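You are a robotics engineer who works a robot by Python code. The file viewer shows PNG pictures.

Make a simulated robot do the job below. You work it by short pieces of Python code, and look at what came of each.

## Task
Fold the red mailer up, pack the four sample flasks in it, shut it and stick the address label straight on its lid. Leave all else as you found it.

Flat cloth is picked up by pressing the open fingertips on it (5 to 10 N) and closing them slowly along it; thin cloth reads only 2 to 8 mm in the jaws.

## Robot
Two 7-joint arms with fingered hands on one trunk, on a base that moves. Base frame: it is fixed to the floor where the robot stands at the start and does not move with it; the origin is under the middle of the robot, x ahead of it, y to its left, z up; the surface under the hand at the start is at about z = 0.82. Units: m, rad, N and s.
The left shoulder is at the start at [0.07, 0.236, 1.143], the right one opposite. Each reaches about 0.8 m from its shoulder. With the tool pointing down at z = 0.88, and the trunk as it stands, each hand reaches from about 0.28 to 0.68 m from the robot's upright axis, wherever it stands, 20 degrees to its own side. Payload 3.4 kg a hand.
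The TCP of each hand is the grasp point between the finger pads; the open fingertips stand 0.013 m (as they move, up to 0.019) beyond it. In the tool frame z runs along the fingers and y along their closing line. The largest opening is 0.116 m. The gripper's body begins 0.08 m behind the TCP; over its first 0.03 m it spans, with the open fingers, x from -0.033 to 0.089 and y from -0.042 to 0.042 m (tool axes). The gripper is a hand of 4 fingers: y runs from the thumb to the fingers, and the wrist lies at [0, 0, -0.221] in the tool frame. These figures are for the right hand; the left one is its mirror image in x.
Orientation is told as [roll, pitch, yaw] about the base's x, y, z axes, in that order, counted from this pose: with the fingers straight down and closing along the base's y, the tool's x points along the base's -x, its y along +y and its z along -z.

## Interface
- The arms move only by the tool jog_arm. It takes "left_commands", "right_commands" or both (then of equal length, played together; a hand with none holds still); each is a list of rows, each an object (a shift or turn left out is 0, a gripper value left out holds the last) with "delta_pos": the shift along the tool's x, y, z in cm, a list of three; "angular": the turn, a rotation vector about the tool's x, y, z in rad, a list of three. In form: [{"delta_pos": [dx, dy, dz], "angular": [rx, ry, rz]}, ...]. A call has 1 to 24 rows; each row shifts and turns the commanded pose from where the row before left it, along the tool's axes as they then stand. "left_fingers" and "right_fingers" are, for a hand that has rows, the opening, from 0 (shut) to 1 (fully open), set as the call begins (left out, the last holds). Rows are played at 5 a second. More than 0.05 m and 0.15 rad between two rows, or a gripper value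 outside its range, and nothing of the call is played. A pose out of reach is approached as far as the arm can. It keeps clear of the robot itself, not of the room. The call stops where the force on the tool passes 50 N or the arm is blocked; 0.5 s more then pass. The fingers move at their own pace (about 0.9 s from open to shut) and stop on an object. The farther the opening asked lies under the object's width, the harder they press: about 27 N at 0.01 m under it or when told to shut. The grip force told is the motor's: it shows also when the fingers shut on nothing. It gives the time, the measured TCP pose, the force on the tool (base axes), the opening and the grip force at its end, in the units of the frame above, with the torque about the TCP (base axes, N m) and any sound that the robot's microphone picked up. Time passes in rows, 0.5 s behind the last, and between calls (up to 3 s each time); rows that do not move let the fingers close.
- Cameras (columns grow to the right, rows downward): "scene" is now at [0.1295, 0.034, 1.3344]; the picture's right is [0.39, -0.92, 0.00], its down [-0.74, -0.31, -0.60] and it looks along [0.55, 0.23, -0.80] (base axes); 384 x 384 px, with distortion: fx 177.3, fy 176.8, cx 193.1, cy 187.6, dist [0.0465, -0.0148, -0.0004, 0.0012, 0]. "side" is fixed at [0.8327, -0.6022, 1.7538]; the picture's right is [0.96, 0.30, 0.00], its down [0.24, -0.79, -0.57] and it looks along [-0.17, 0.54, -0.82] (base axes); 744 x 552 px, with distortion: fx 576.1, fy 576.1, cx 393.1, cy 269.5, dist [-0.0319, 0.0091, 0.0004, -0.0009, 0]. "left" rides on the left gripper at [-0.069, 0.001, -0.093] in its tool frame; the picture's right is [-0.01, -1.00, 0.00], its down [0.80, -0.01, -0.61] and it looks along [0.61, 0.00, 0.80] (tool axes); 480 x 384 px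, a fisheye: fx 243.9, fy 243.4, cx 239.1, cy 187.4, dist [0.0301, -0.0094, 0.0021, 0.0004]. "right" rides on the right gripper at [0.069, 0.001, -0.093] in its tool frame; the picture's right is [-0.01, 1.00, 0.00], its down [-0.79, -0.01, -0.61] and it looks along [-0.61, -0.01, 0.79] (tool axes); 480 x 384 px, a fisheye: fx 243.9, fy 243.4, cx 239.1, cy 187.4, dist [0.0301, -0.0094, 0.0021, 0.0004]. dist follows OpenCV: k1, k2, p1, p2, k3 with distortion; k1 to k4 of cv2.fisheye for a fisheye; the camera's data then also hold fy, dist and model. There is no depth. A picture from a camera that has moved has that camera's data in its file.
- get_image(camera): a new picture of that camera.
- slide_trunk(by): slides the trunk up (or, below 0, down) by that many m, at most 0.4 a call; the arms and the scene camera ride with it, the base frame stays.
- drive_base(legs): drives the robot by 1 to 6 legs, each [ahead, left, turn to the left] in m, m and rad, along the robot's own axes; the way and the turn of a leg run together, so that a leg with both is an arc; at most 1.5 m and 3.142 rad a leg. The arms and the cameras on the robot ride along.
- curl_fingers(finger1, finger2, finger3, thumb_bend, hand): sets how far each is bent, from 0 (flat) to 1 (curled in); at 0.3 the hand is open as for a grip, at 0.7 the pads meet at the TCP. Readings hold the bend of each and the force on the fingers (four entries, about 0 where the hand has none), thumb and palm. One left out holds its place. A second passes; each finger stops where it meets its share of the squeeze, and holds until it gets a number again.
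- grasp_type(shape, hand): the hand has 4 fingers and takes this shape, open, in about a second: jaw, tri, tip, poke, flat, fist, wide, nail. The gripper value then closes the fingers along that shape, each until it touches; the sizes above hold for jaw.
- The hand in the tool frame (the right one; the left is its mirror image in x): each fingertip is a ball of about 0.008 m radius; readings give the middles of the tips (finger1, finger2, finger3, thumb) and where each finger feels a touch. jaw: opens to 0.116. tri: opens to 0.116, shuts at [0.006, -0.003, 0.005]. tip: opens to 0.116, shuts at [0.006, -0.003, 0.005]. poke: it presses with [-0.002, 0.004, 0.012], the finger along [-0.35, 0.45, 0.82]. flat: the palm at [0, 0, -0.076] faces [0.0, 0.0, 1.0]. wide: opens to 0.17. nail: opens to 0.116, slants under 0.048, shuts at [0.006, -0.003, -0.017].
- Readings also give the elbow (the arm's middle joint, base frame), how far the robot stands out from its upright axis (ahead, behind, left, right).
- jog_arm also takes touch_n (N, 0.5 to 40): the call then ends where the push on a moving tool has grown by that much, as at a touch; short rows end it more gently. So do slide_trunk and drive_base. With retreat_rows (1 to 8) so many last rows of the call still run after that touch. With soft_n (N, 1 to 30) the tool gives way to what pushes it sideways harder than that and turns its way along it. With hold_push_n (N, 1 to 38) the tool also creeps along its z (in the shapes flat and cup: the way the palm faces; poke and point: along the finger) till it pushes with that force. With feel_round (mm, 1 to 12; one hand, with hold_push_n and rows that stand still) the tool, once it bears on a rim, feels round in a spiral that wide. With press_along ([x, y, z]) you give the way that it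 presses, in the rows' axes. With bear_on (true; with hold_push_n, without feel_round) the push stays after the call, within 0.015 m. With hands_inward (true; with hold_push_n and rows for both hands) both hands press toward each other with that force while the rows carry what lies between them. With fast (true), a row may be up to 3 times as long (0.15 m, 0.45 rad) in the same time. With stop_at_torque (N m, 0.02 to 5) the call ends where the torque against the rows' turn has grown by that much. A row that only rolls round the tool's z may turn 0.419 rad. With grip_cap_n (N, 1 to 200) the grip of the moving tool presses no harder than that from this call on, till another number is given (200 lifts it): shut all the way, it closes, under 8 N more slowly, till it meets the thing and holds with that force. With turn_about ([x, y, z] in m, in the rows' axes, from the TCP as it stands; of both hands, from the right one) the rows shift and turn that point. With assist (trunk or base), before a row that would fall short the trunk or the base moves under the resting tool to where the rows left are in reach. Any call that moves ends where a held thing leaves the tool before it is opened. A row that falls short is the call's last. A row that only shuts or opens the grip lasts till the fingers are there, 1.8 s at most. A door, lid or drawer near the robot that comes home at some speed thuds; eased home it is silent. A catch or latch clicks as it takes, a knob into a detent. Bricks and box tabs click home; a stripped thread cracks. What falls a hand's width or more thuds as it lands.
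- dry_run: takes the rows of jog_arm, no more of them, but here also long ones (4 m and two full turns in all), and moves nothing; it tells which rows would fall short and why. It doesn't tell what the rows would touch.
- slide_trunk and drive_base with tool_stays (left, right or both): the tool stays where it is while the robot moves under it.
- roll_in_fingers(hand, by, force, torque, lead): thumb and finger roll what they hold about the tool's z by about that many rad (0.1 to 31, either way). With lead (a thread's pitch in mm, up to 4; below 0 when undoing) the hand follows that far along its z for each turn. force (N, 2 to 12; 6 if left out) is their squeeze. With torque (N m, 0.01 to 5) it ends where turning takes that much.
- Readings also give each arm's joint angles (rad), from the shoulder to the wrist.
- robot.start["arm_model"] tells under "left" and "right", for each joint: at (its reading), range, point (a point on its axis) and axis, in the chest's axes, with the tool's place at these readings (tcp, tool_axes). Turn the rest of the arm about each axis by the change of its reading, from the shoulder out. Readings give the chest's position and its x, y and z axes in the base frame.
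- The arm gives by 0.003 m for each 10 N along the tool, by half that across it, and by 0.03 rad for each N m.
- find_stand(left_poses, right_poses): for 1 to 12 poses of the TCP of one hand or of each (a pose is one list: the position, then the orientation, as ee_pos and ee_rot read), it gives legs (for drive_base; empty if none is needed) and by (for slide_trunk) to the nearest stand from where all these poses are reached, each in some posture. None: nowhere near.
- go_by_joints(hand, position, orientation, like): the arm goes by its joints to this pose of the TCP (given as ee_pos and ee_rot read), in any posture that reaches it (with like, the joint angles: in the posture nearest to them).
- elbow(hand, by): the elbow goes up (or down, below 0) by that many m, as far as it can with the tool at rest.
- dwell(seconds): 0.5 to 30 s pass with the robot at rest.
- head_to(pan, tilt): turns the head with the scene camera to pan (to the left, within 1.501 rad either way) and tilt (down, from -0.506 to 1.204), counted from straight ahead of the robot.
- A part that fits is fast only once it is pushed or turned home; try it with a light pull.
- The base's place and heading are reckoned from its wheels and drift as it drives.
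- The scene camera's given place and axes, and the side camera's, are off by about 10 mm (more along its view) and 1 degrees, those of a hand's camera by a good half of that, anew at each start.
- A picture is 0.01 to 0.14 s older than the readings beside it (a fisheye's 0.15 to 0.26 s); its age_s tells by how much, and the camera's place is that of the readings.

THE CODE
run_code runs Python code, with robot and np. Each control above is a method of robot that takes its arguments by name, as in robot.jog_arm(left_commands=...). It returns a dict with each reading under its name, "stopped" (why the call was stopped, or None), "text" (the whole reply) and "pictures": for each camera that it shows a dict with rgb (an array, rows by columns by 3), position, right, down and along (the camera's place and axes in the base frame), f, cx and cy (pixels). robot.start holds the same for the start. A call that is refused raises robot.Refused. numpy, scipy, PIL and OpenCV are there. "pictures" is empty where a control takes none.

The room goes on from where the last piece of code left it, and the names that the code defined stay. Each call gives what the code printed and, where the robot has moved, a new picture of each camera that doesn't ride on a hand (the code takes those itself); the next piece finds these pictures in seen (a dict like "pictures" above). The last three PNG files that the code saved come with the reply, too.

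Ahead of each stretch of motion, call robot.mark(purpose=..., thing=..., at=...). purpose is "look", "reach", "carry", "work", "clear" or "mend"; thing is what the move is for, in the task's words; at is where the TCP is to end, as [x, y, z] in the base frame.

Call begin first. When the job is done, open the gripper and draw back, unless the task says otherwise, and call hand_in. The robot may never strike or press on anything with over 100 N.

Request:
begin()

```text
The code runs in /workdir/runs/start0.
t: 0.0
left_ee_pos: [0.3328, 0.3271, 1.0314]
left_ee_rot: [0.0, 0.002, 0.0]
left_wrist_force: [0.3, 0.1, -0.5]
left_moment: [-0.04, -0.05, -0.01]
left_finger_gap: 0.1158
left_grasp_force: 0.0
left_shape: jaw
left_bend: [0.3, 0.3, 0.3, 0.3]
left_finger forces: [0.1, 0.0, 0.0, 0.1, 0.0, 0.0]
left_fingertips: [[-0.0187, 0.0663, 0.005], [0.0193, 0.0661, 0.0055], [0.0192, -0.0671, 0.0049], [-0.0195, -0.0665, 0.0048]]
left_joint angles: [0.646, 1.414, -0.192, 2.271, -1.363, 2.0, -0.761]
left_elbow: [0.1224, 0.5044, 1.1215]
right_ee_pos: [0.4081, -0.0503, 1.0591]
right_ee_rot: [-0.001, 0.002, 0.001]
right_wrist_force: [-0.3, 0.8, 0.2]
right_moment: [0.01, -0.02, 0.0]
right_finger_gap: 0.1158
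right_grasp_force: 0.0
right_shape: jaw
right_bend: [0.3, 0.3, 0.3, 0.3]
right_finger forces: [0.0, 0.0, 0.0, 0.0, 0.1, 0.1]
right_fingertips: [[0.0194, 0.0655, 0.0045], [-0.0192, 0.0657, 0.0053], [-0.0189, -0.0659, 0.0046], [0.0198, -0.0653, 0.0048]]
right_joint angles: [1.546, 0.391, -1.115, 1.787, 1.648, -2.011, -0.164]
right_elbow: [0.3349, -0.3168, 1.1483]
trunk travel left (down, up): [-0.65, 0.29]
robot x, y, heading: [-0.001, 0.0038, -0.003]
stands out: [0.449, 0.263, 0.577, 0.383]
chest position: [0.0027, 0.0002, 1.1432]
chest axes: [[1.0, 0.0, -0.0023], [0.0, 1.0, -0.0011], [0.0023, 0.0011, 1.0]]
head pan, tilt: [0.401, 0.929]
at 0 s; pictures: scene, side
```

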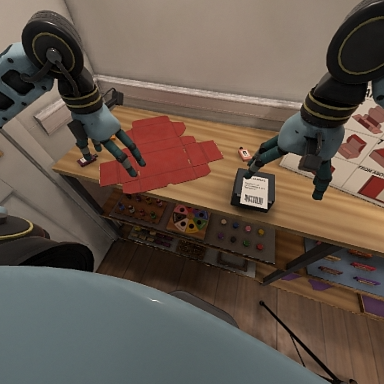

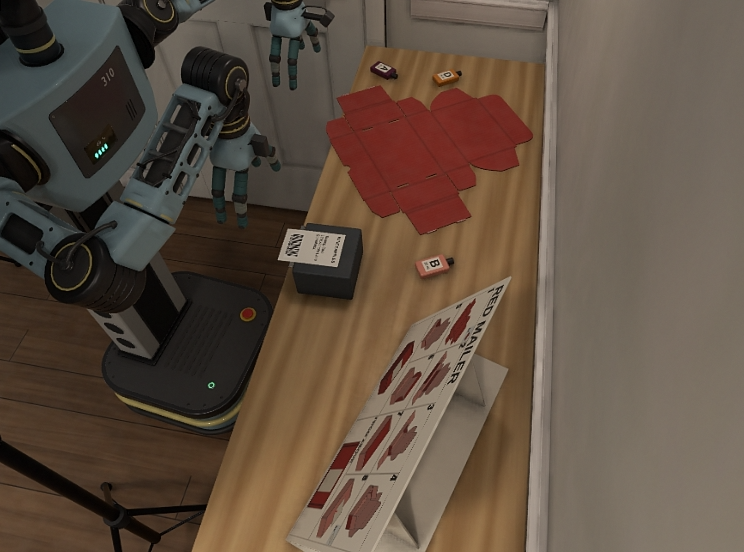

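```python
import cv2, json
from PIL import Image
print(robot.start.keys())
print({k:(v if k!='rgb' else v.shape) for k,v in robot.start['pictures']['side'].items()})
print({k:(v if k!='rgb' else v.shape) for k,v in robot.start['pictures']['scene'].items()})
print(robot.start['arm_model'])
def save(img,name,s=1,crop=None):
    a=np.array(img)
    if crop: a=a[crop[1]:crop[3],crop[0]:crop[2]]
    a=cv2.resize(a,None,fx=s,fy=s,interpolation=cv2.INTER_CUBIC)
    Image.fromarray(a).save(name)
S0=robot.start['pictures']
save(S0['side']['rgb'],'a.png',4,(300,40,560,300))
save(S0['side']['rgb'],'b.png',4,(270,260,540,552))
save(S0['scene']['rgb'],'c.png',3)
```

```text
dict_keys(['stopped', 'text', 't', 'left_ee_pos', 'left_ee_rot', 'left_wrist_force', 'left_moment', 'left_finger_gap', 'left_grasp_force', 'left_shape', 'left_bend', 'left_finger forces', 'left_fingertips', 'left_joint angles', 'left_elbow', 'right_ee_pos', 'right_ee_rot', 'right_wrist_force', 'right_moment', 'right_finger_gap', 'right_grasp_force', 'right_shape', 'right_bend', 'right_finger forces', 'right_fingertips', 'right_joint angles', 'right_elbow', 'trunk travel left (down, up)', 'robot x, y, heading', 'stands out', 'chest position', 'chest axes', 'head pan, tilt', 'pictures', 'arm_model'])
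{'position': array([ 0.8327, -0.6022,  1.7538]), 'right': array([0.9555, 0.2951, 0.    ]), 'down': array([ 0.2429, -0.7864, -0.5679]), 'along': array([-0.1676,  0.5426, -0.8231]), 'f': 576.1, 'cx': 393.1, 'cy': 269.5, 'fy': 576.1, 'dist': array([-0.0319,  0.0091,  0.0004, -0.0009,  0.    ]), 'model': 'radial', 'age_s': 0.023, 'rgb': (552, 744, 3)}
{'position': array([0.1295, 0.034 , 1.3344]), 'right': array([ 3.915e-01, -9.202e-01,  1.000e-04]), 'down': array([-0.7378, -0.314 , -0.5975]), 'along': array([ 0.5499,  0.2339, -0.8018]), 'f': 177.3, 'cx': 193.1, 'cy': 187.6, 'fy': 176.8, 'dist': array([ 0.0465, -0.0148, -0.0004,  0.0012,  0.    ]), 'model': 'radial', 'age_s': 0.029, 'rgb': (384, 384, 3)}
{'left': {'at': [0.6463, 1.41407, -0.19234, 2.2705, -1.3631, 2.0005, -0.76027], 'range': [[-1.15192, 2.96706], [-0.40143, 2.56563], [-2.56563, 2.56563], [0.03491, 2.51327], [-2.86234, 2.86234], [-2.00713, 2.00713], [-3.00197, 3.00197]], 'point': [[0.0674, 0.1679, 0.0004], [0.0674, 0.2348, 0.0005], [0.0751, 0.3159, -0.0096], [0.1189, 0.5042, -0.0206], [0.1982, 0.4612, 0.0255], [0.3271, 0.3251, 0.1117], [0.3273, 0.3252, 0.0567]], 'axis': [[0.0, -1.0, -0.0011], [0.797, -0.0007, 0.604], [-0.0943, -0.9879, 0.1234], [0.4333, -0.1523, -0.8883], [-0.6249, 0.6594, -0.4179], [0.7248, 0.689, 0.0033], [-0.0034, -0.0012, 1.0]], 'slides': [False, False, False, False, False, False, False], 'tcp': [0.3279, 0.3254, -0.1097], 'tool_axes': [[-1.0, 0.0001, -0.0034], [0.0001, 1.0, 0.0012], [0.0034, 0.0012, -1.0]]}, 'right': {'at': [1.54671, 0.39113, -1.11527, 1.78669, 1.64846, -2.01079, -0.16336], 'range': [[-1.15192, 2.96706], [-0.40143, 2.56563], [-2.56563, 2.56563], [0.03491, 2.51327], [-2.86234, 2.86234], [-2.00713, 2.00713], [-3.00197, 3.00197]], 'point': [[0.0674, -0.1704, 0.0001], [0.0674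, -0.2373, 0.0], [0.1432, -0.2686, -0.0017], [0.3302, -0.3178, 0.0068], [0.3724, -0.2367, 0.0504], [0.4025, -0.0526, 0.1387], [0.4027, -0.0525, 0.0837]], 'axis': [[0.0, -1.0, -0.0011], [-0.0218, 0.0011, -0.9998], [0.9243, -0.3812, -0.0206], [-0.1481, -0.4077, 0.901], [0.1457, 0.8921, 0.4276], [0.9867, -0.1624, 0.0026], [0.0029, 0.0014, -1.0]], 'slides': [False, False, False, False, False, False, False], 'tcp': [0.4031, -0.0523, -0.0828], 'tool_axes': [[-1.0, -0.0003, -0.0029], [-0.0003, 1.0, 0.0014], [0.0029, 0.0014, -1.0]]}}
at 0 s; pictures: a.png, b.png, c.png
```

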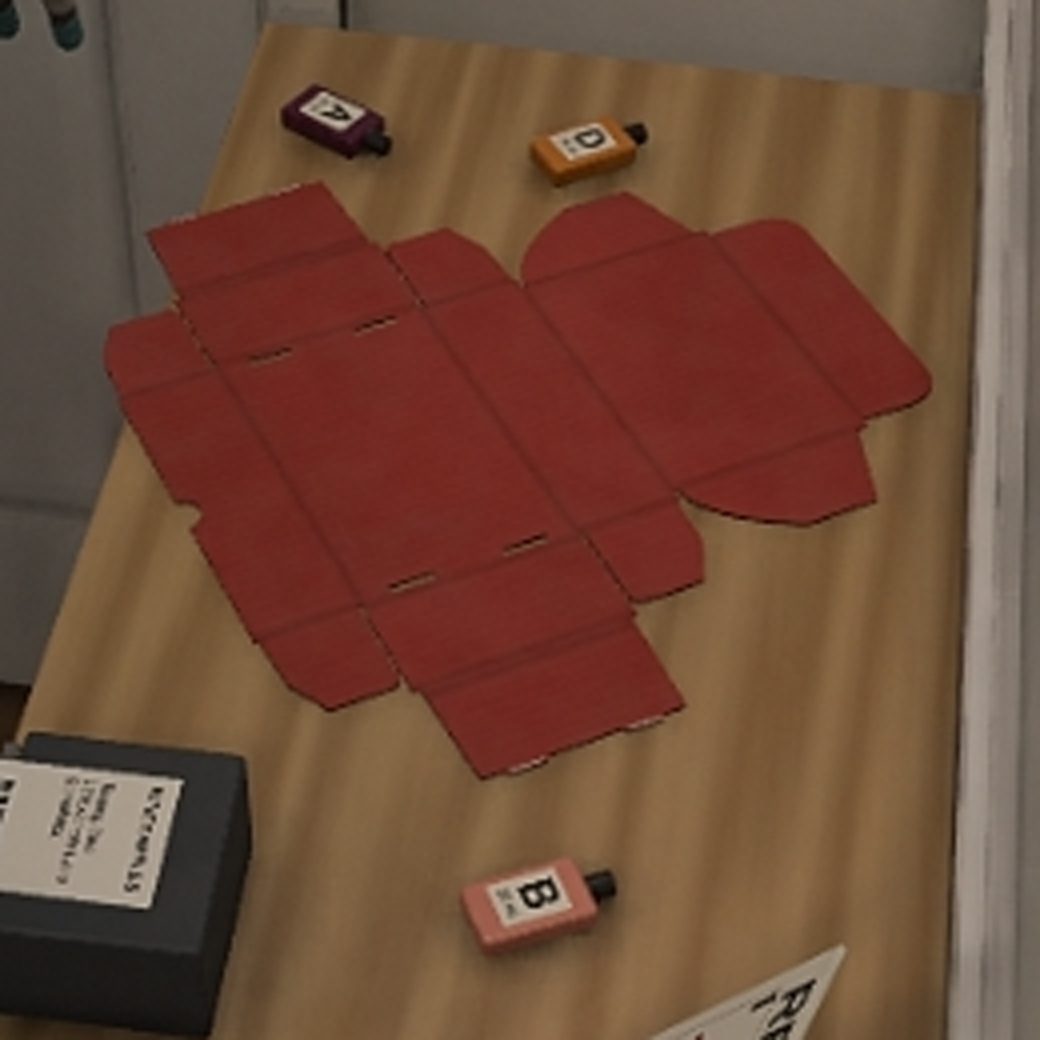

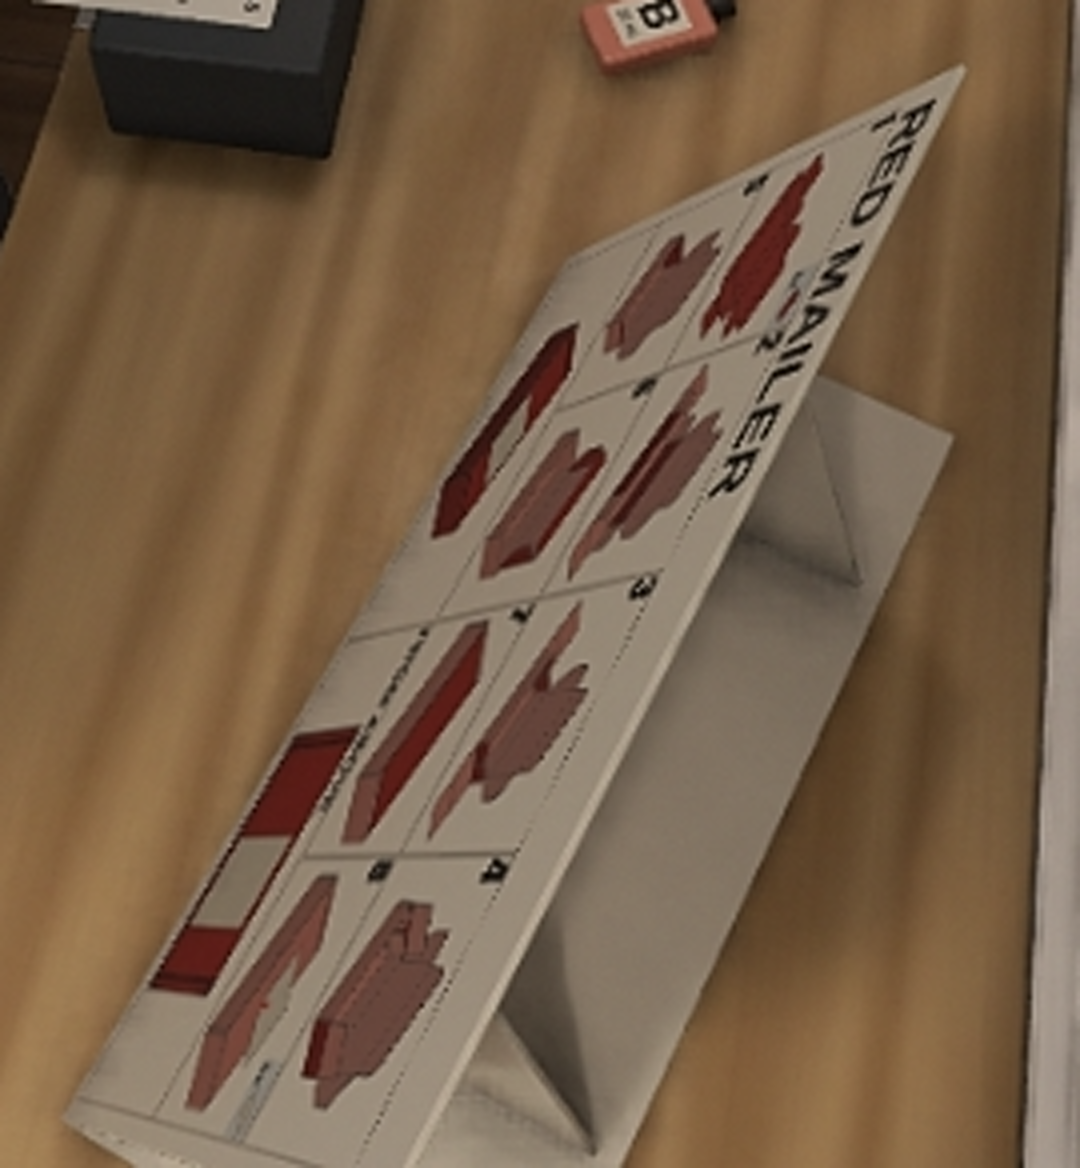

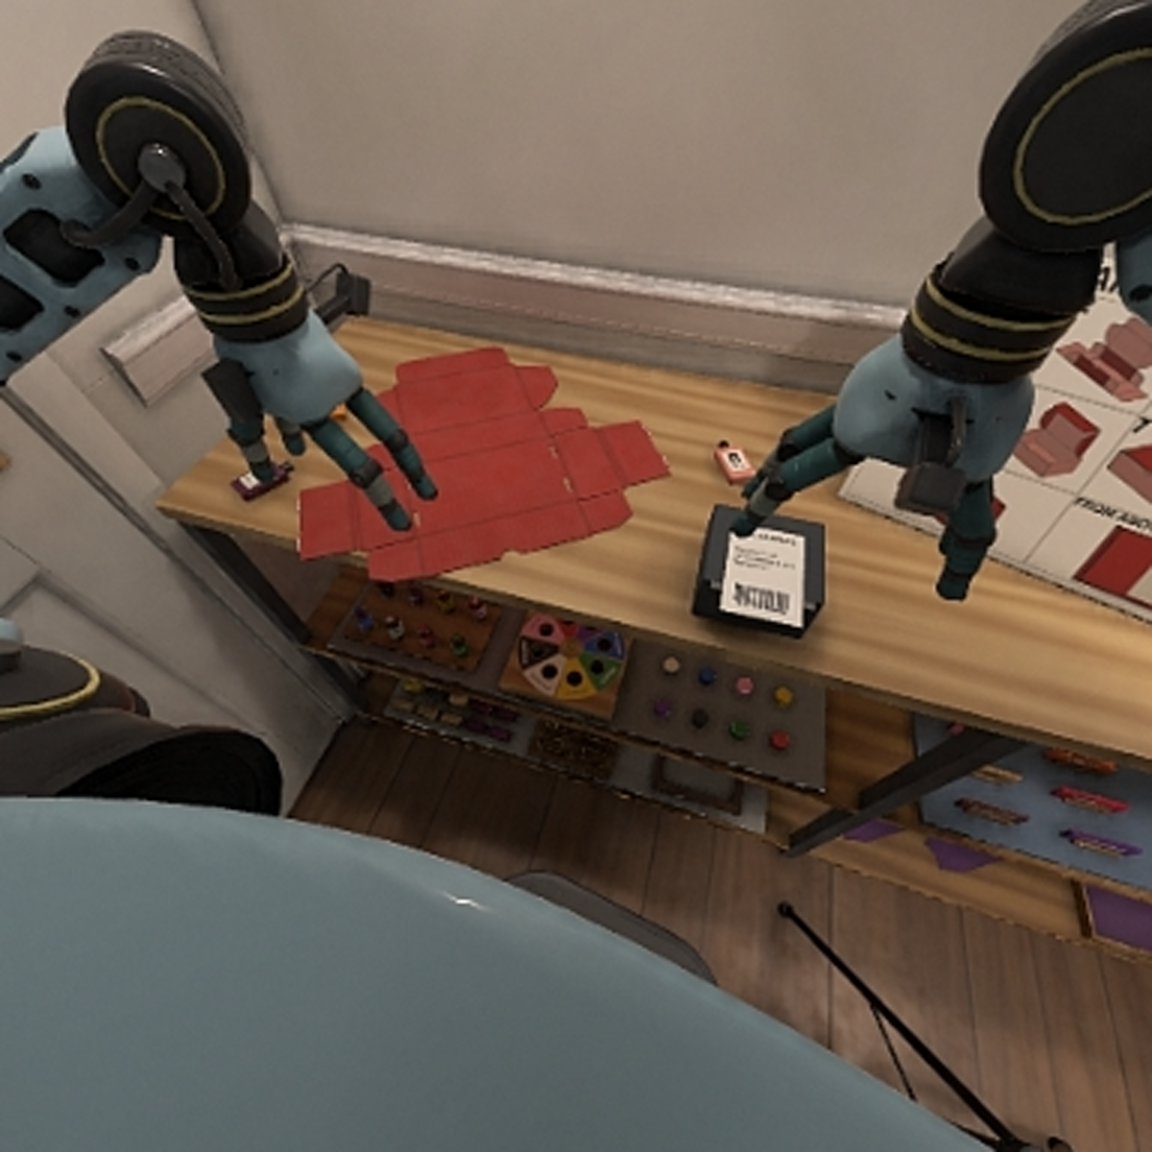

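```python
rl=robot.get_image(camera='left'); rr=robot.get_image(camera='right')
print(rl.keys()); 
L0=rl['pictures']['left']; R0=rr['pictures']['right']
print({k:(v if k!='rgb' else v.shape) for k,v in L0.items()})
print({k:(v if k!='rgb' else v.shape) for k,v in R0.items()})
save(L0['rgb'],'a.png',2.5); save(R0['rgb'],'b.png',2.5)
print([m for m in dir(robot) if not m.startswith('_')])
```

```text
dict_keys(['stopped', 'text', 'taken', 'pictures'])
{'position': array([0.4009, 0.3271, 1.1236]), 'right': array([ 0.0097, -1.    ,  0.0029]), 'down': array([-0.7934, -0.0059,  0.6087]), 'along': array([-0.6086, -0.0083, -0.7935]), 'f': 243.9, 'cx': 239.1, 'cy': 187.4, 'fy': 243.4, 'dist': array([ 0.0301, -0.0094,  0.0021,  0.0004]), 'model': 'fisheye', 'age_s': 0.238, 'rgb': (384, 480, 3)}
{'position': array([ 0.3394, -0.0491,  1.1524]), 'right': array([ 0.0096,  1.    , -0.0013]), 'down': array([ 0.7952, -0.0068,  0.6063]), 'along': array([ 0.6063, -0.0068, -0.7952]), 'f': 243.9, 'cx': 239.1, 'cy': 187.4, 'fy': 243.4, 'dist': array([ 0.0301, -0.0094,  0.0021,  0.0004]), 'model': 'fisheye', 'age_s': 0.195, 'rgb': (384, 480, 3)}
['Refused', 'start']
at 0 s; pictures: a.png, b.png
```

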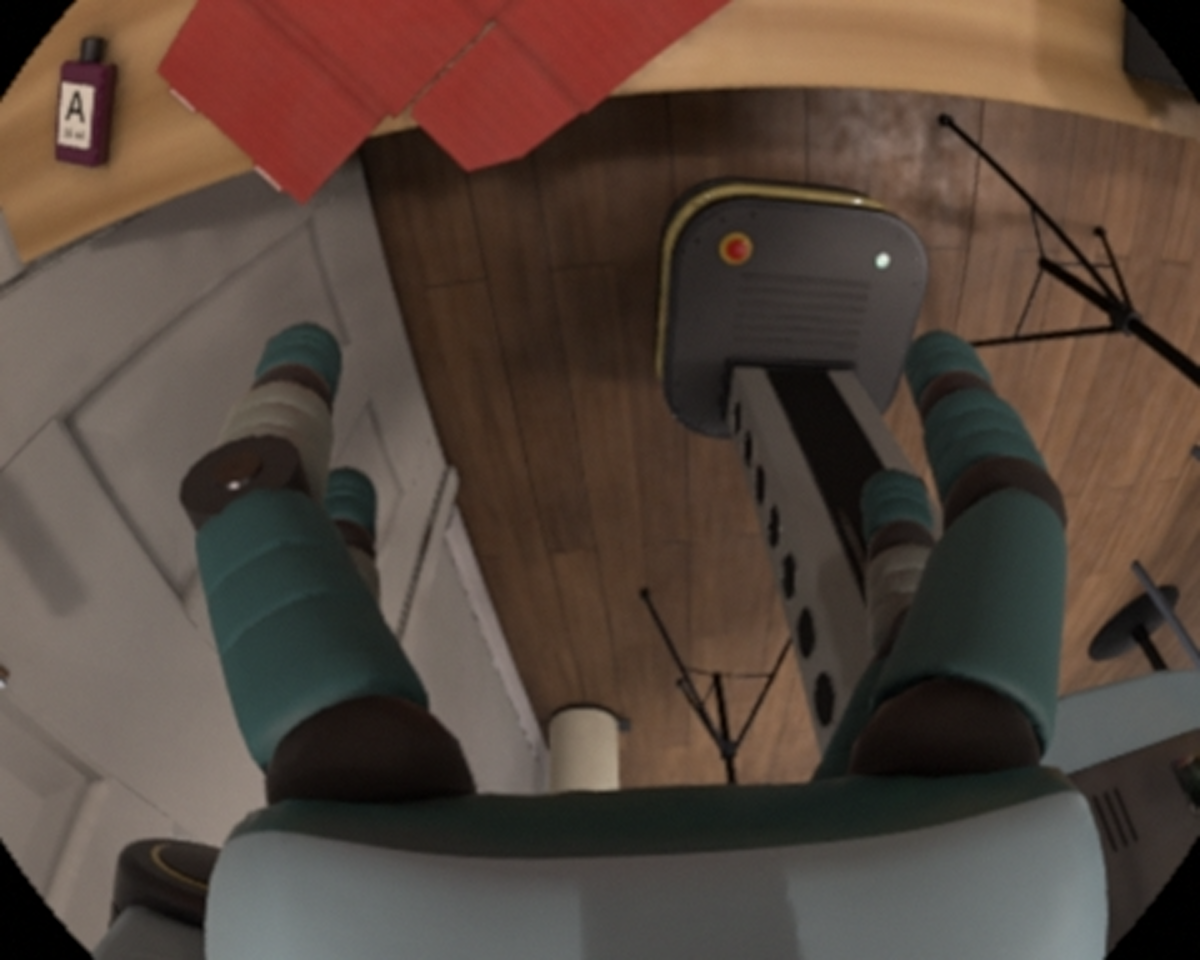

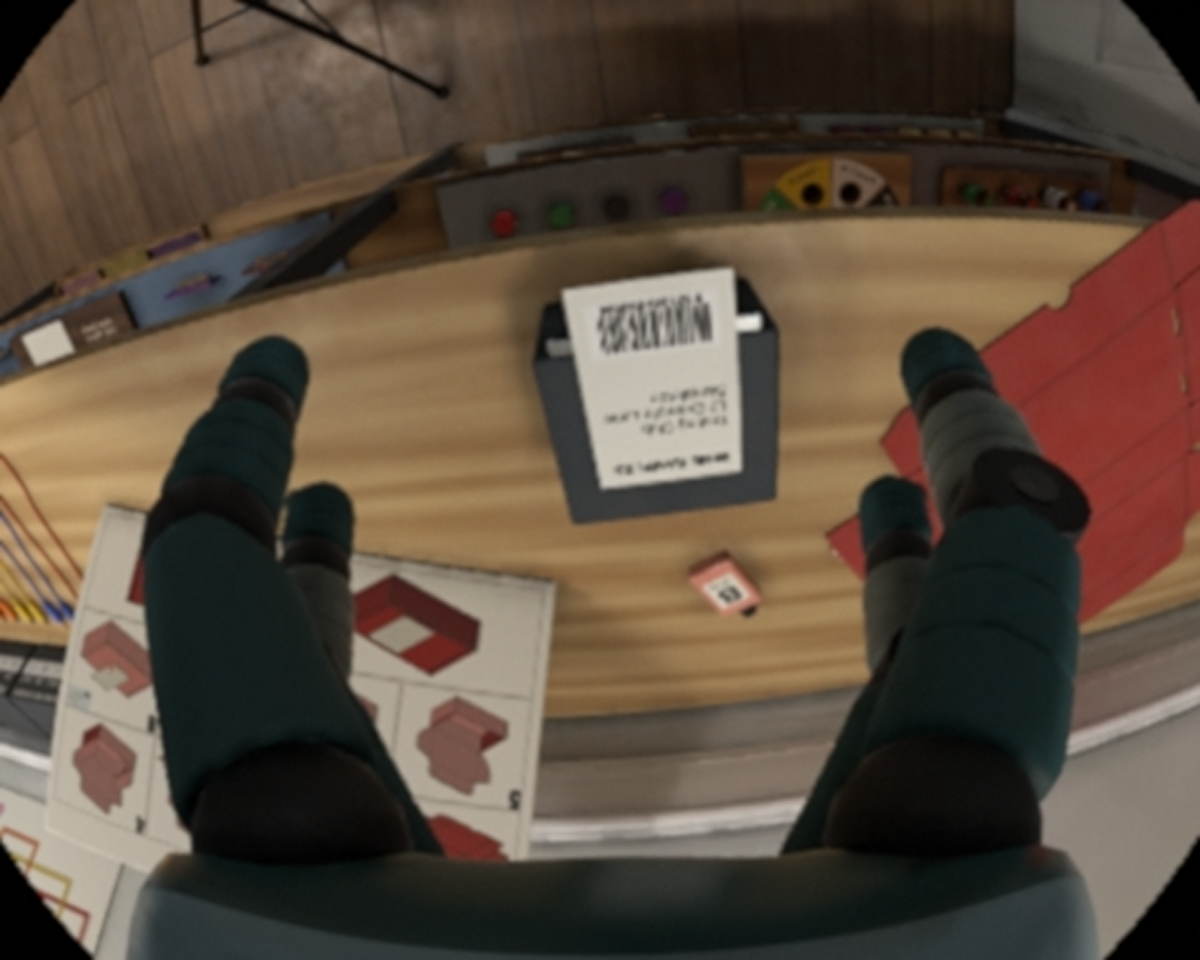

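```python
from scipy.spatial.transform import Rotation as Rot
def camR(c): return np.stack([c['right'],c['down'],c['along']],1)  # cam->base
def Kmat(c): return np.array([[c['f'],0,c['cx']],[0,c['fy'],c['cy']],[0,0,1.]])
def proj(c,P):
    P=np.asarray(P,float); sh=P.shape[:-1]
    q=(P.reshape(-1,3)-c['position'])@camR(c)
    d=c['dist']
    if c['model']=='fisheye':
        r=np.hypot(q[:,0],q[:,1]); th=np.arctan2(r,q[:,2])
        td=th*(1+d[0]*th**2+d[1]*th**4+d[2]*th**6+d[3]*th**8)
        x=td*q[:,0]/np.maximum(r,1e-9); y=td*q[:,1]/np.maximum(r,1e-9)
    else:
        z=np.where(q[:,2]>1e-3,q[:,2],np.nan)
        a=q[:,0]/z; b=q[:,1]/z; r2=a*a+b*b
        r2=np.where(r2<3.0,r2,np.nan)
        k=1+d[0]*r2+d[1]*r2**2+d[4]*r2**3
        x=a*k+2*d[2]*a*b+d[3]*(r2+2*a*a); y=b*k+d[2]*(r2+2*b*b)+2*d[3]*a*b
    return np.stack([c['f']*x+c['cx'],c['fy']*y+c['cy']],-1).reshape(*sh,2)
def ray(c,uv):
    uv=np.asarray(uv,float).reshape(-1,2); d=c['dist']
    if c['model']=='fisheye':
        x=(uv[:,0]-c['cx'])/c['f']; y=(uv[:,1]-c['cy'])/c['fy']; td=np.hypot(x,y); th=td.copy()
        for _ in range(30): th=td/(1+d[0]*th**2+d[1]*th**4+d[2]*th**6+d[3]*th**8)
        s=np.sin(th)/np.maximum(td,1e-9); v=np.stack([x*s,y*s,np.cos(th)],1)
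    else:
        n=cv2.undistortPointsIter(uv.reshape(-1,1,2),Kmat(c),np.array(d,float),None,None,(3,100,1e-9)).reshape(-1,2)
        v=np.c_[n,np.ones(len(n))]; v/=np.linalg.norm(v,axis=1,keepdims=True)
    return v@camR(c).T
def onz(c,uv,z):
    v=ray(c,uv); t=(z-c['position'][2])/v[:,2]
    return (c['position']+v*t[:,None]).squeeze()
def tri(obs):
    A=np.zeros((3,3)); b=np.zeros(3); rs=[]
    for c,uv in obs:
        v=ray(c,uv)[0]; M=np.eye(3)-np.outer(v,v); A+=M; b+=M@c['position']; rs.append((M,c['position']))
    p=np.linalg.solve(A,b)
    return p,[round(float(np.linalg.norm(M@(p-o)))*1000,1) for M,o in rs]
def planeview(c,o,u,v,W,H,res):
    jj,ii=np.meshgrid(np.arange(W),np.arange(H))
    P=np.array(o)+jj[...,None]*res*np.array(u)+ii[...,None]*res*np.array(v)
    uv=np.nan_to_num(proj(c,P),nan=-10).astype(np.float32)
    return cv2.remap(np.array(c['rgb']),uv[...,0],uv[...,1],cv2.INTER_CUBIC)
def topview(c,z,x0,x1,y0,y1,res=0.001,grid=0.05):
    W=int((y1-y0)/res); H=int((x1-x0)/res)
    im=planeview(c,[x1,y1,z],[0,-1,0],[-1,0,0],W,H,res).copy()
    if grid:
        ov=im.copy()
        for x in np.arange(np.ceil(x0/grid)*grid,x1,grid):
            i=int(round((x1-x)/res)); cv2.line(ov,(0,i),(W,i),(0,255,255),1); cv2.putText(im,'%.2f'%x,(2,i-2),0,0.4,(255,255,0),1)
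        for y in np.arange(np.ceil(y0/grid)*grid,y1,grid):
            j=int(round((y1-y)/res)); cv2.line(ov,(j,0),(j,H),(0,255,255),1); cv2.putText(im,'%.2f'%y,(j+2,12),0,0.4,(255,255,0),1)
        im=cv2.addWeighted(im,0.8,ov,0.2,0)
    return im
save(topview(S0['side'],0.82,0.3,0.95,-0.6,0.8),'a.png')
save(topview(S0['scene'],0.82,0.3,0.95,-0.6,0.8),'b.png')
save(topview(R0,0.82,0.3,0.95,-0.6,0.8),'c.png')
```

```text
at 0 s; pictures: a.png, b.png, c.png
```

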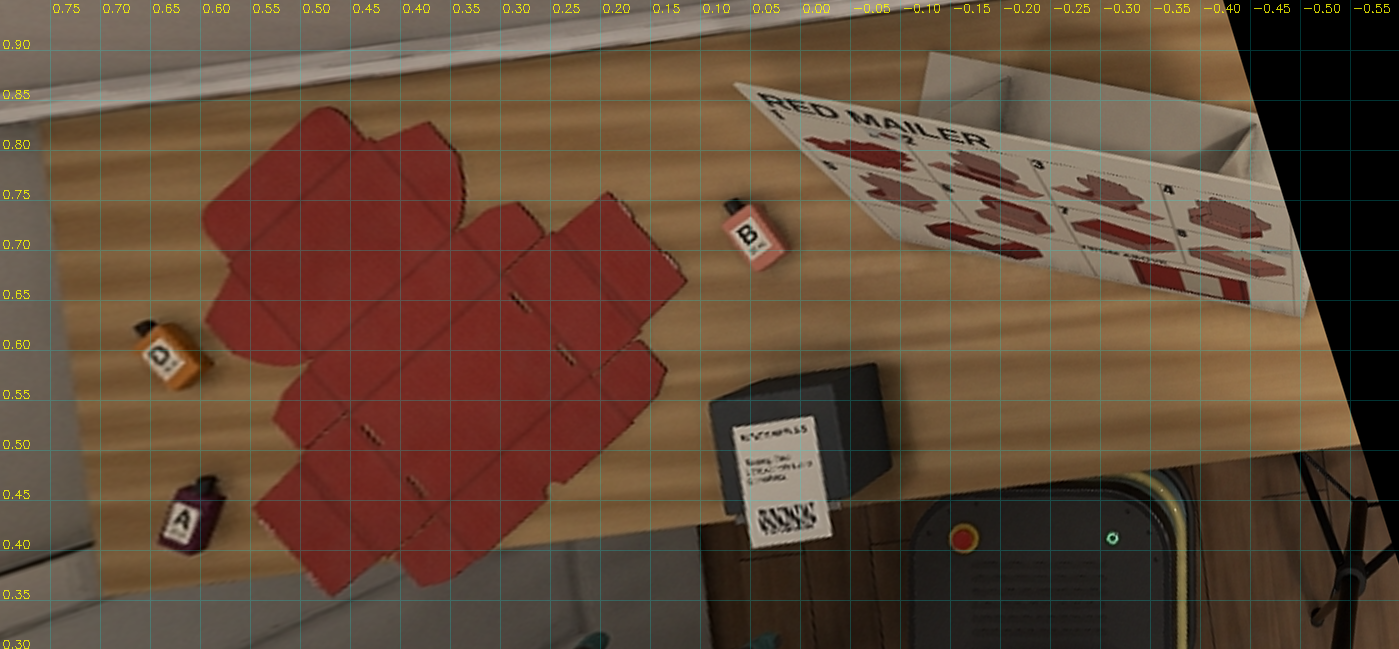

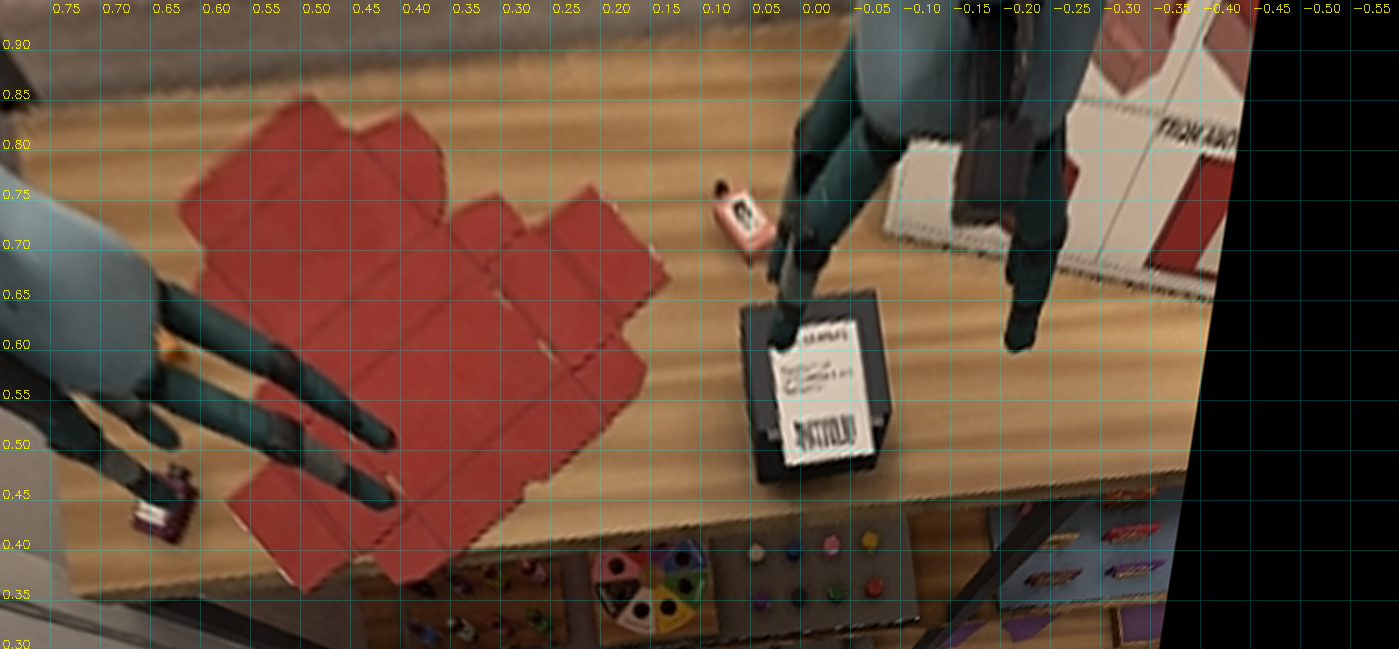

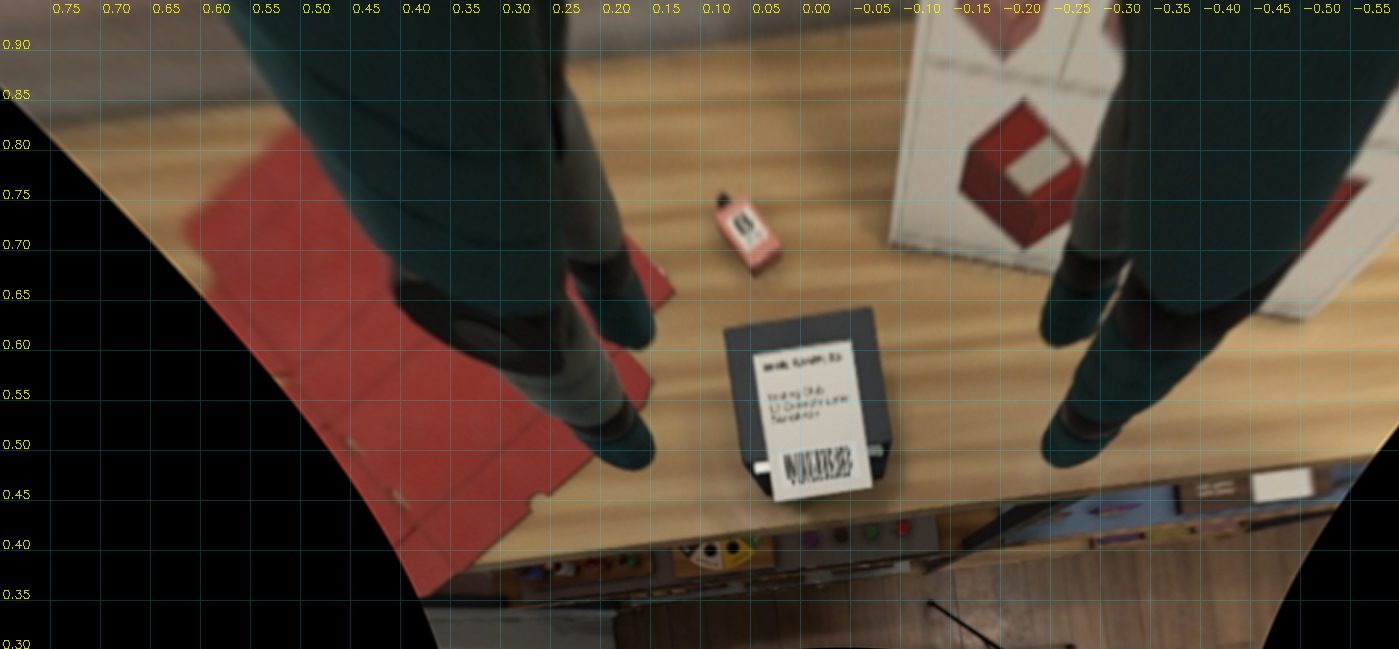

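```python
robot.mark(purpose='look',thing='instruction card and the fourth flask',at=[0.4081,-0.0503,1.0591])
r=robot.head_to(pan=-0.65,tilt=0.6)
print(r['text'])
H1=robot.get_image(camera='scene')['pictures']['scene']
save(H1['rgb'],'a.png',3)
```

```text
t: 1.7
left_ee_pos: [0.3329, 0.3269, 1.0312]
left_ee_rot: [0.0, 0.002, 0.0]
left_wrist_force: [0.1, 0.5, 0.9]
left_moment: [0.0, -0.01, 0.02]
left_finger_gap: 0.1158
left_grasp_force: 0.1
left_shape: jaw
left_bend: [0.3, 0.3, 0.3, 0.3]
left_finger forces: [0.0, 0.1, 0.0, 0.0, 0.1, 0.0]
left_fingertips: [[-0.0187, 0.0663, 0.005], [0.0193, 0.0661, 0.0055], [0.0192, -0.0671, 0.0049], [-0.0195, -0.0665, 0.0048]]
left_joint angles: [0.648, 1.412, -0.194, 2.269, -1.363, 2.002, -0.759]
left_elbow: [0.1231, 0.5044, 1.1219]
right_ee_pos: [0.4078, -0.0501, 1.0594]
right_ee_rot: [-0.002, 0.004, 0.001]
right_wrist_force: [0.4, 0.3, -0.3]
right_moment: [0.0, 0.0, -0.01]
right_finger_gap: 0.1158
right_grasp_force: 0.0
right_shape: jaw
right_bend: [0.3, 0.3, 0.3, 0.3]
right_finger forces: [0.0, 0.0, 0.0, 0.0, 0.0, 0.0]
right_fingertips: [[0.0194, 0.0655, 0.0045], [-0.0192, 0.0657, 0.0053], [-0.0189, -0.0659, 0.0046], [0.0198, -0.0653, 0.0048]]
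right_joint angles: [1.548, 0.389, -1.115, 1.785, 1.649, -2.012, -0.162]
right_elbow: [0.3335, -0.3176, 1.1503]
trunk travel left (down, up): [-0.65, 0.29]
robot x, y, heading: [-0.001, 0.0038, -0.003]
stands out: [0.449, 0.263, 0.577, 0.382]
chest position: [0.0028, 0.0002, 1.1432]
chest axes: [[1.0, 0.0, -0.0023], [0.0, 1.0, -0.0011], [0.0023, 0.0011, 1.0]]
head pan, tilt: [-0.649, 0.599]
at 2 s; pictures: scene, side, a.png
```

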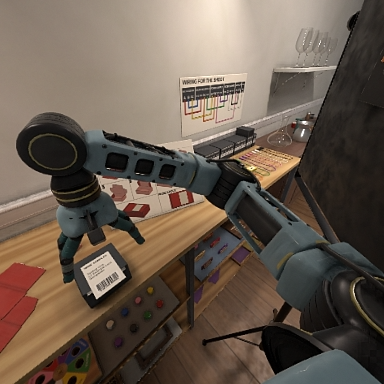

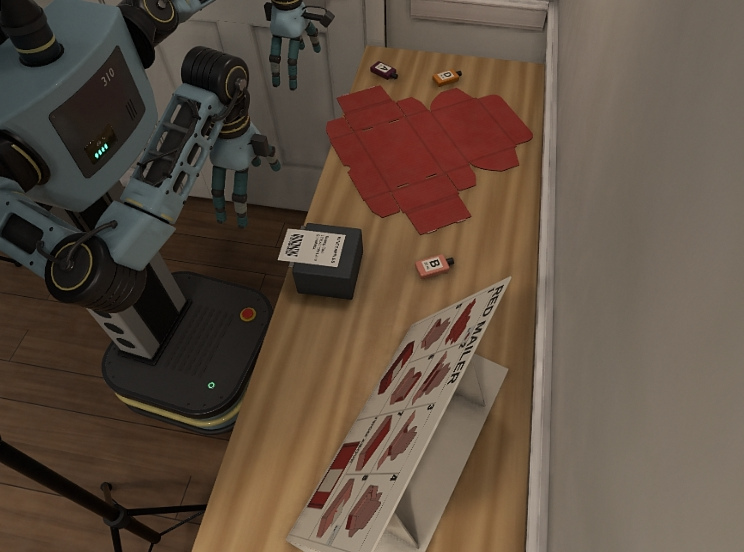

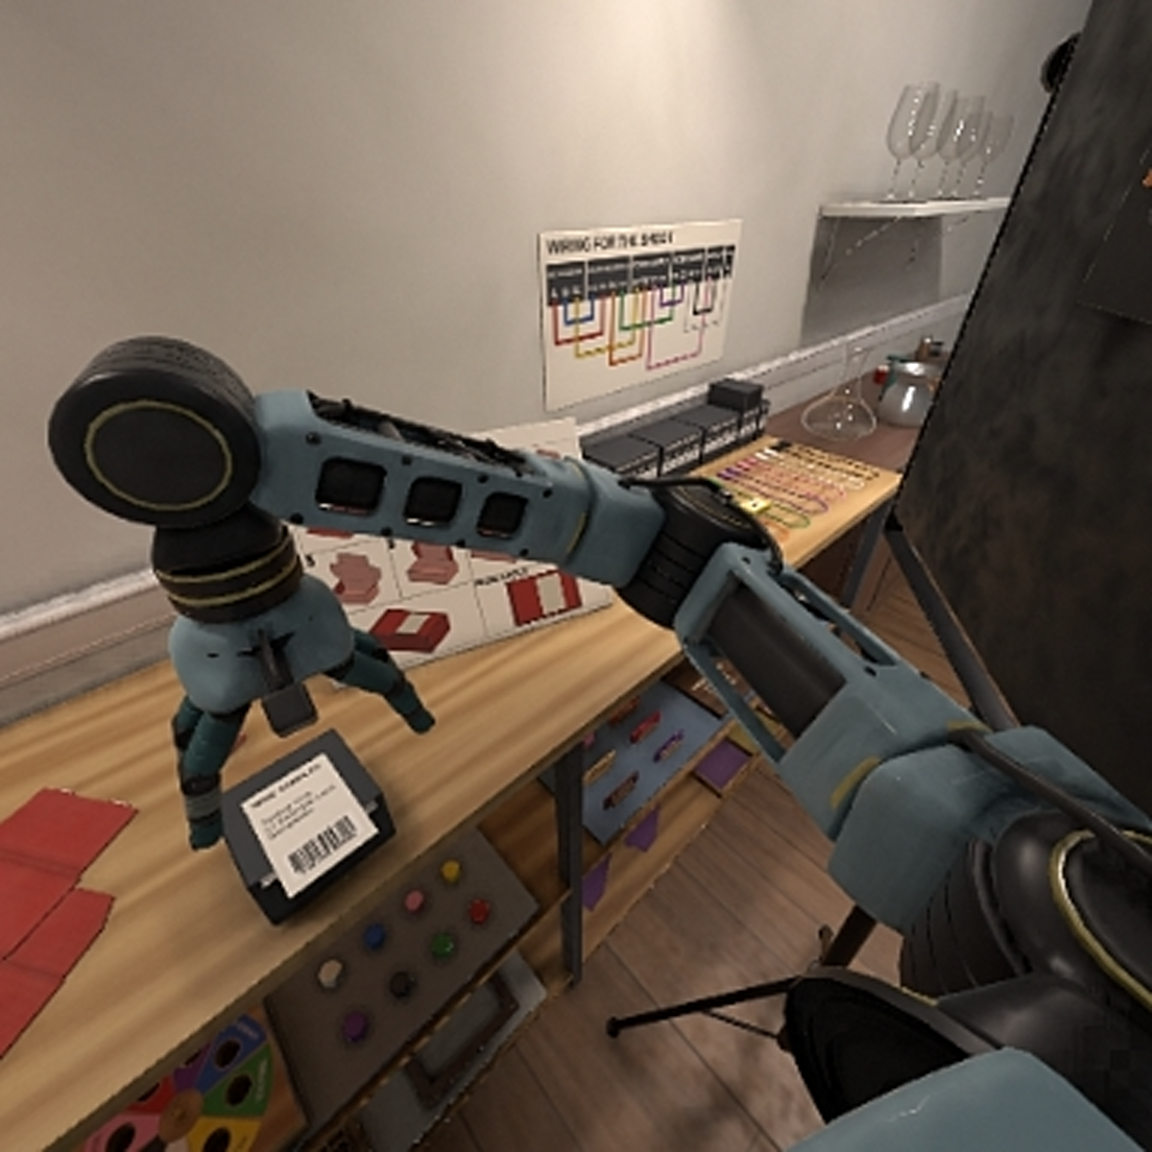

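```python
sd=S0['side']
BL=onz(sd,[270+566/4,260+262/4],0.822); BR=onz(sd,[270+64/4,260+1118/4],0.822)
print(BL,BR)
u=(BR-BL)/np.linalg.norm(BR-BL)
# top-left lies in the plane through BL normal to u
v=ray(sd,[270+963/4,260+66/4])[0]; t=((BL-sd['position'])@u)/(v@u); TL=sd['position']+t*v
print(TL,np.linalg.norm(TL-BL),np.linalg.norm(BR-BL))
w=(BL-TL)/np.linalg.norm(BL-TL)
res=0.00035
W=int(0.44/res);H=int(np.linalg.norm(TL-BL)/res)+30
save(planeview(sd,TL-0.01*u,u,w,W,H,res),'a.png')
save(planeview(R0,TL-0.01*u,u,w,W,H,res),'b.png')
save(planeview(S0['scene'],TL-0.01*u,u,w,W,H,res),'c.png')
```

```text
[ 0.71234581 -0.09767391  0.822     ] [ 0.63487127 -0.50280023  0.822     ]
[ 0.85748392 -0.12542947  1.08695165] 0.30337241280138616 0.4124677374895671
at 2 s; pictures: a.png, b.png, c.png
```

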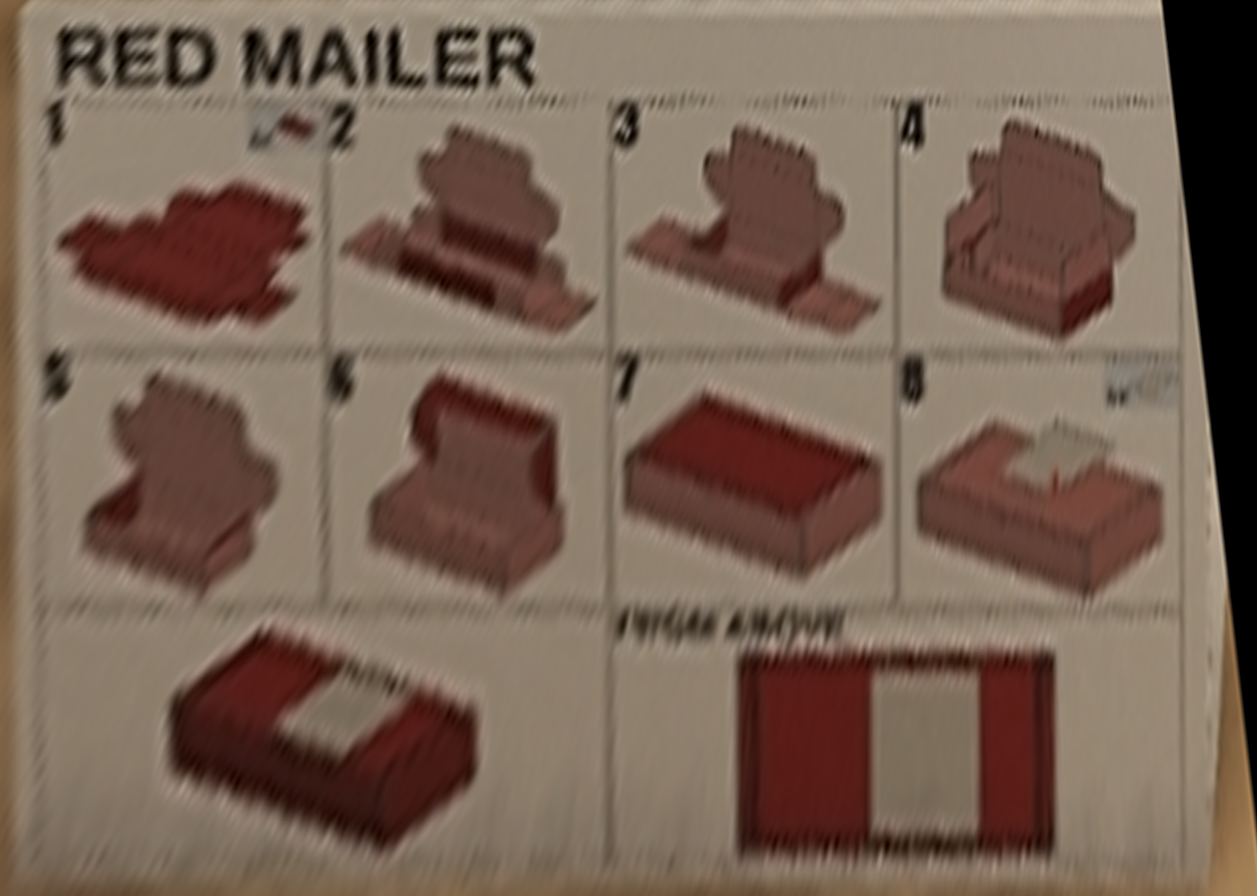

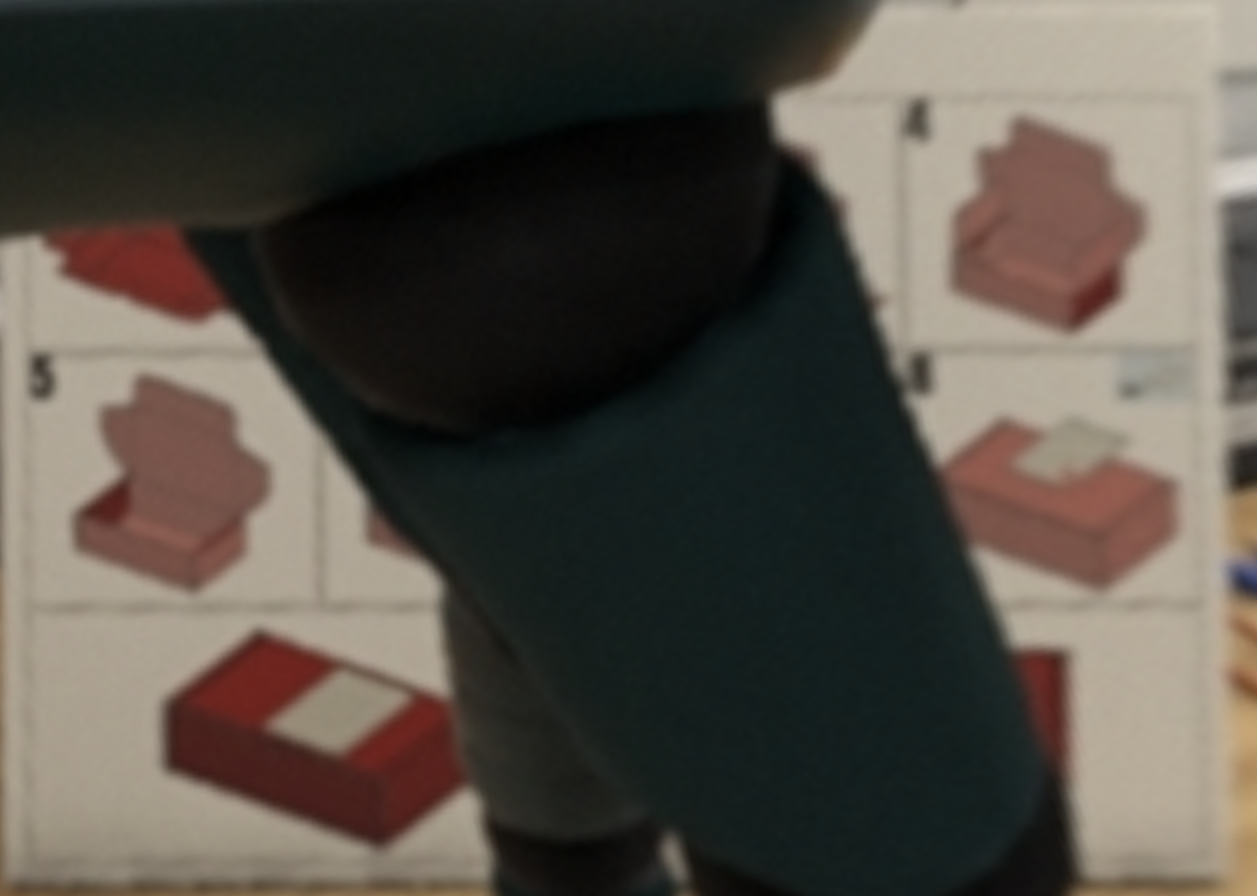

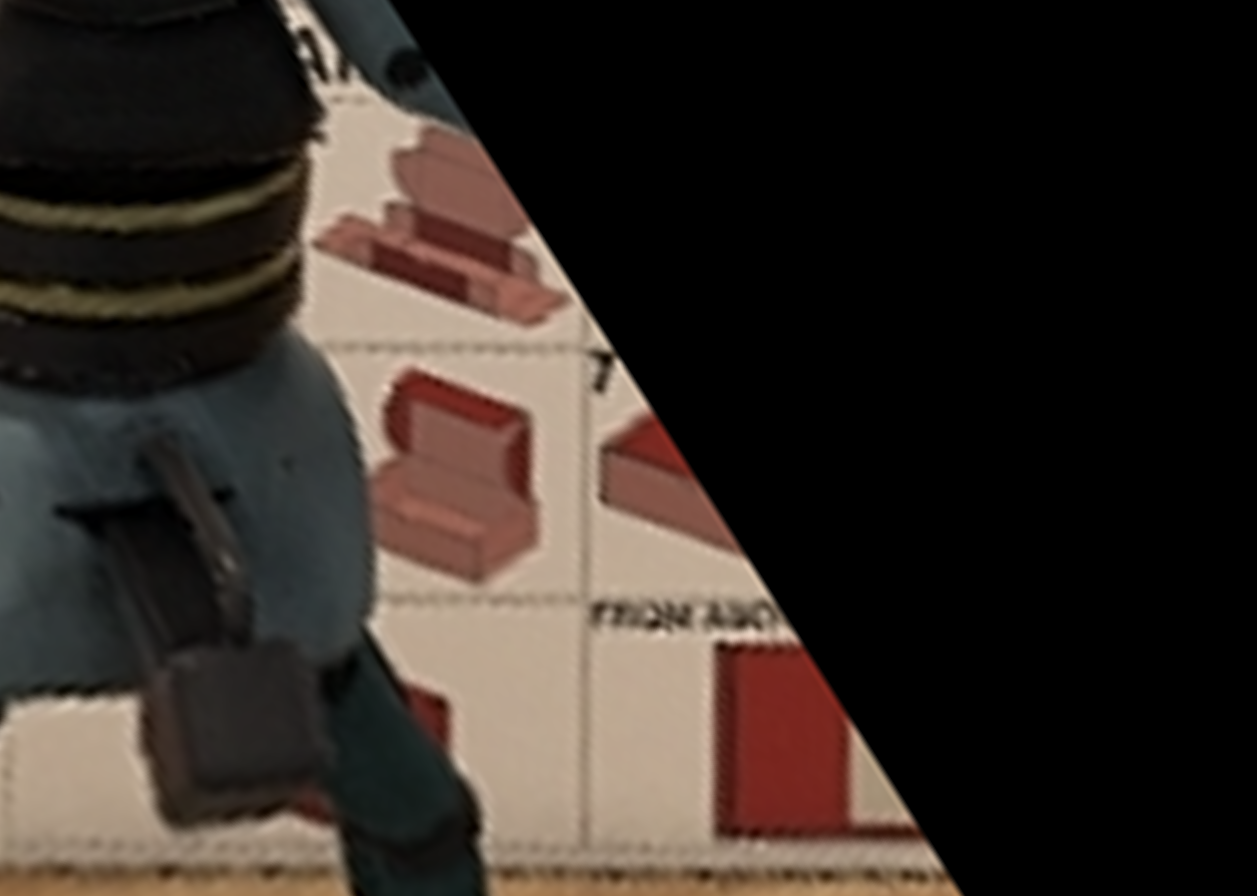

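```python
save(S0['scene']['rgb'],'a.png',6,(80,170,290,300))
save(H1['rgb'],'b.png',7,(150,110,330,290))
save(R0['rgb'],'c.png',5,(0,40,240,340))
```

```text
at 2 s; pictures: a.png, b.png, c.png
```

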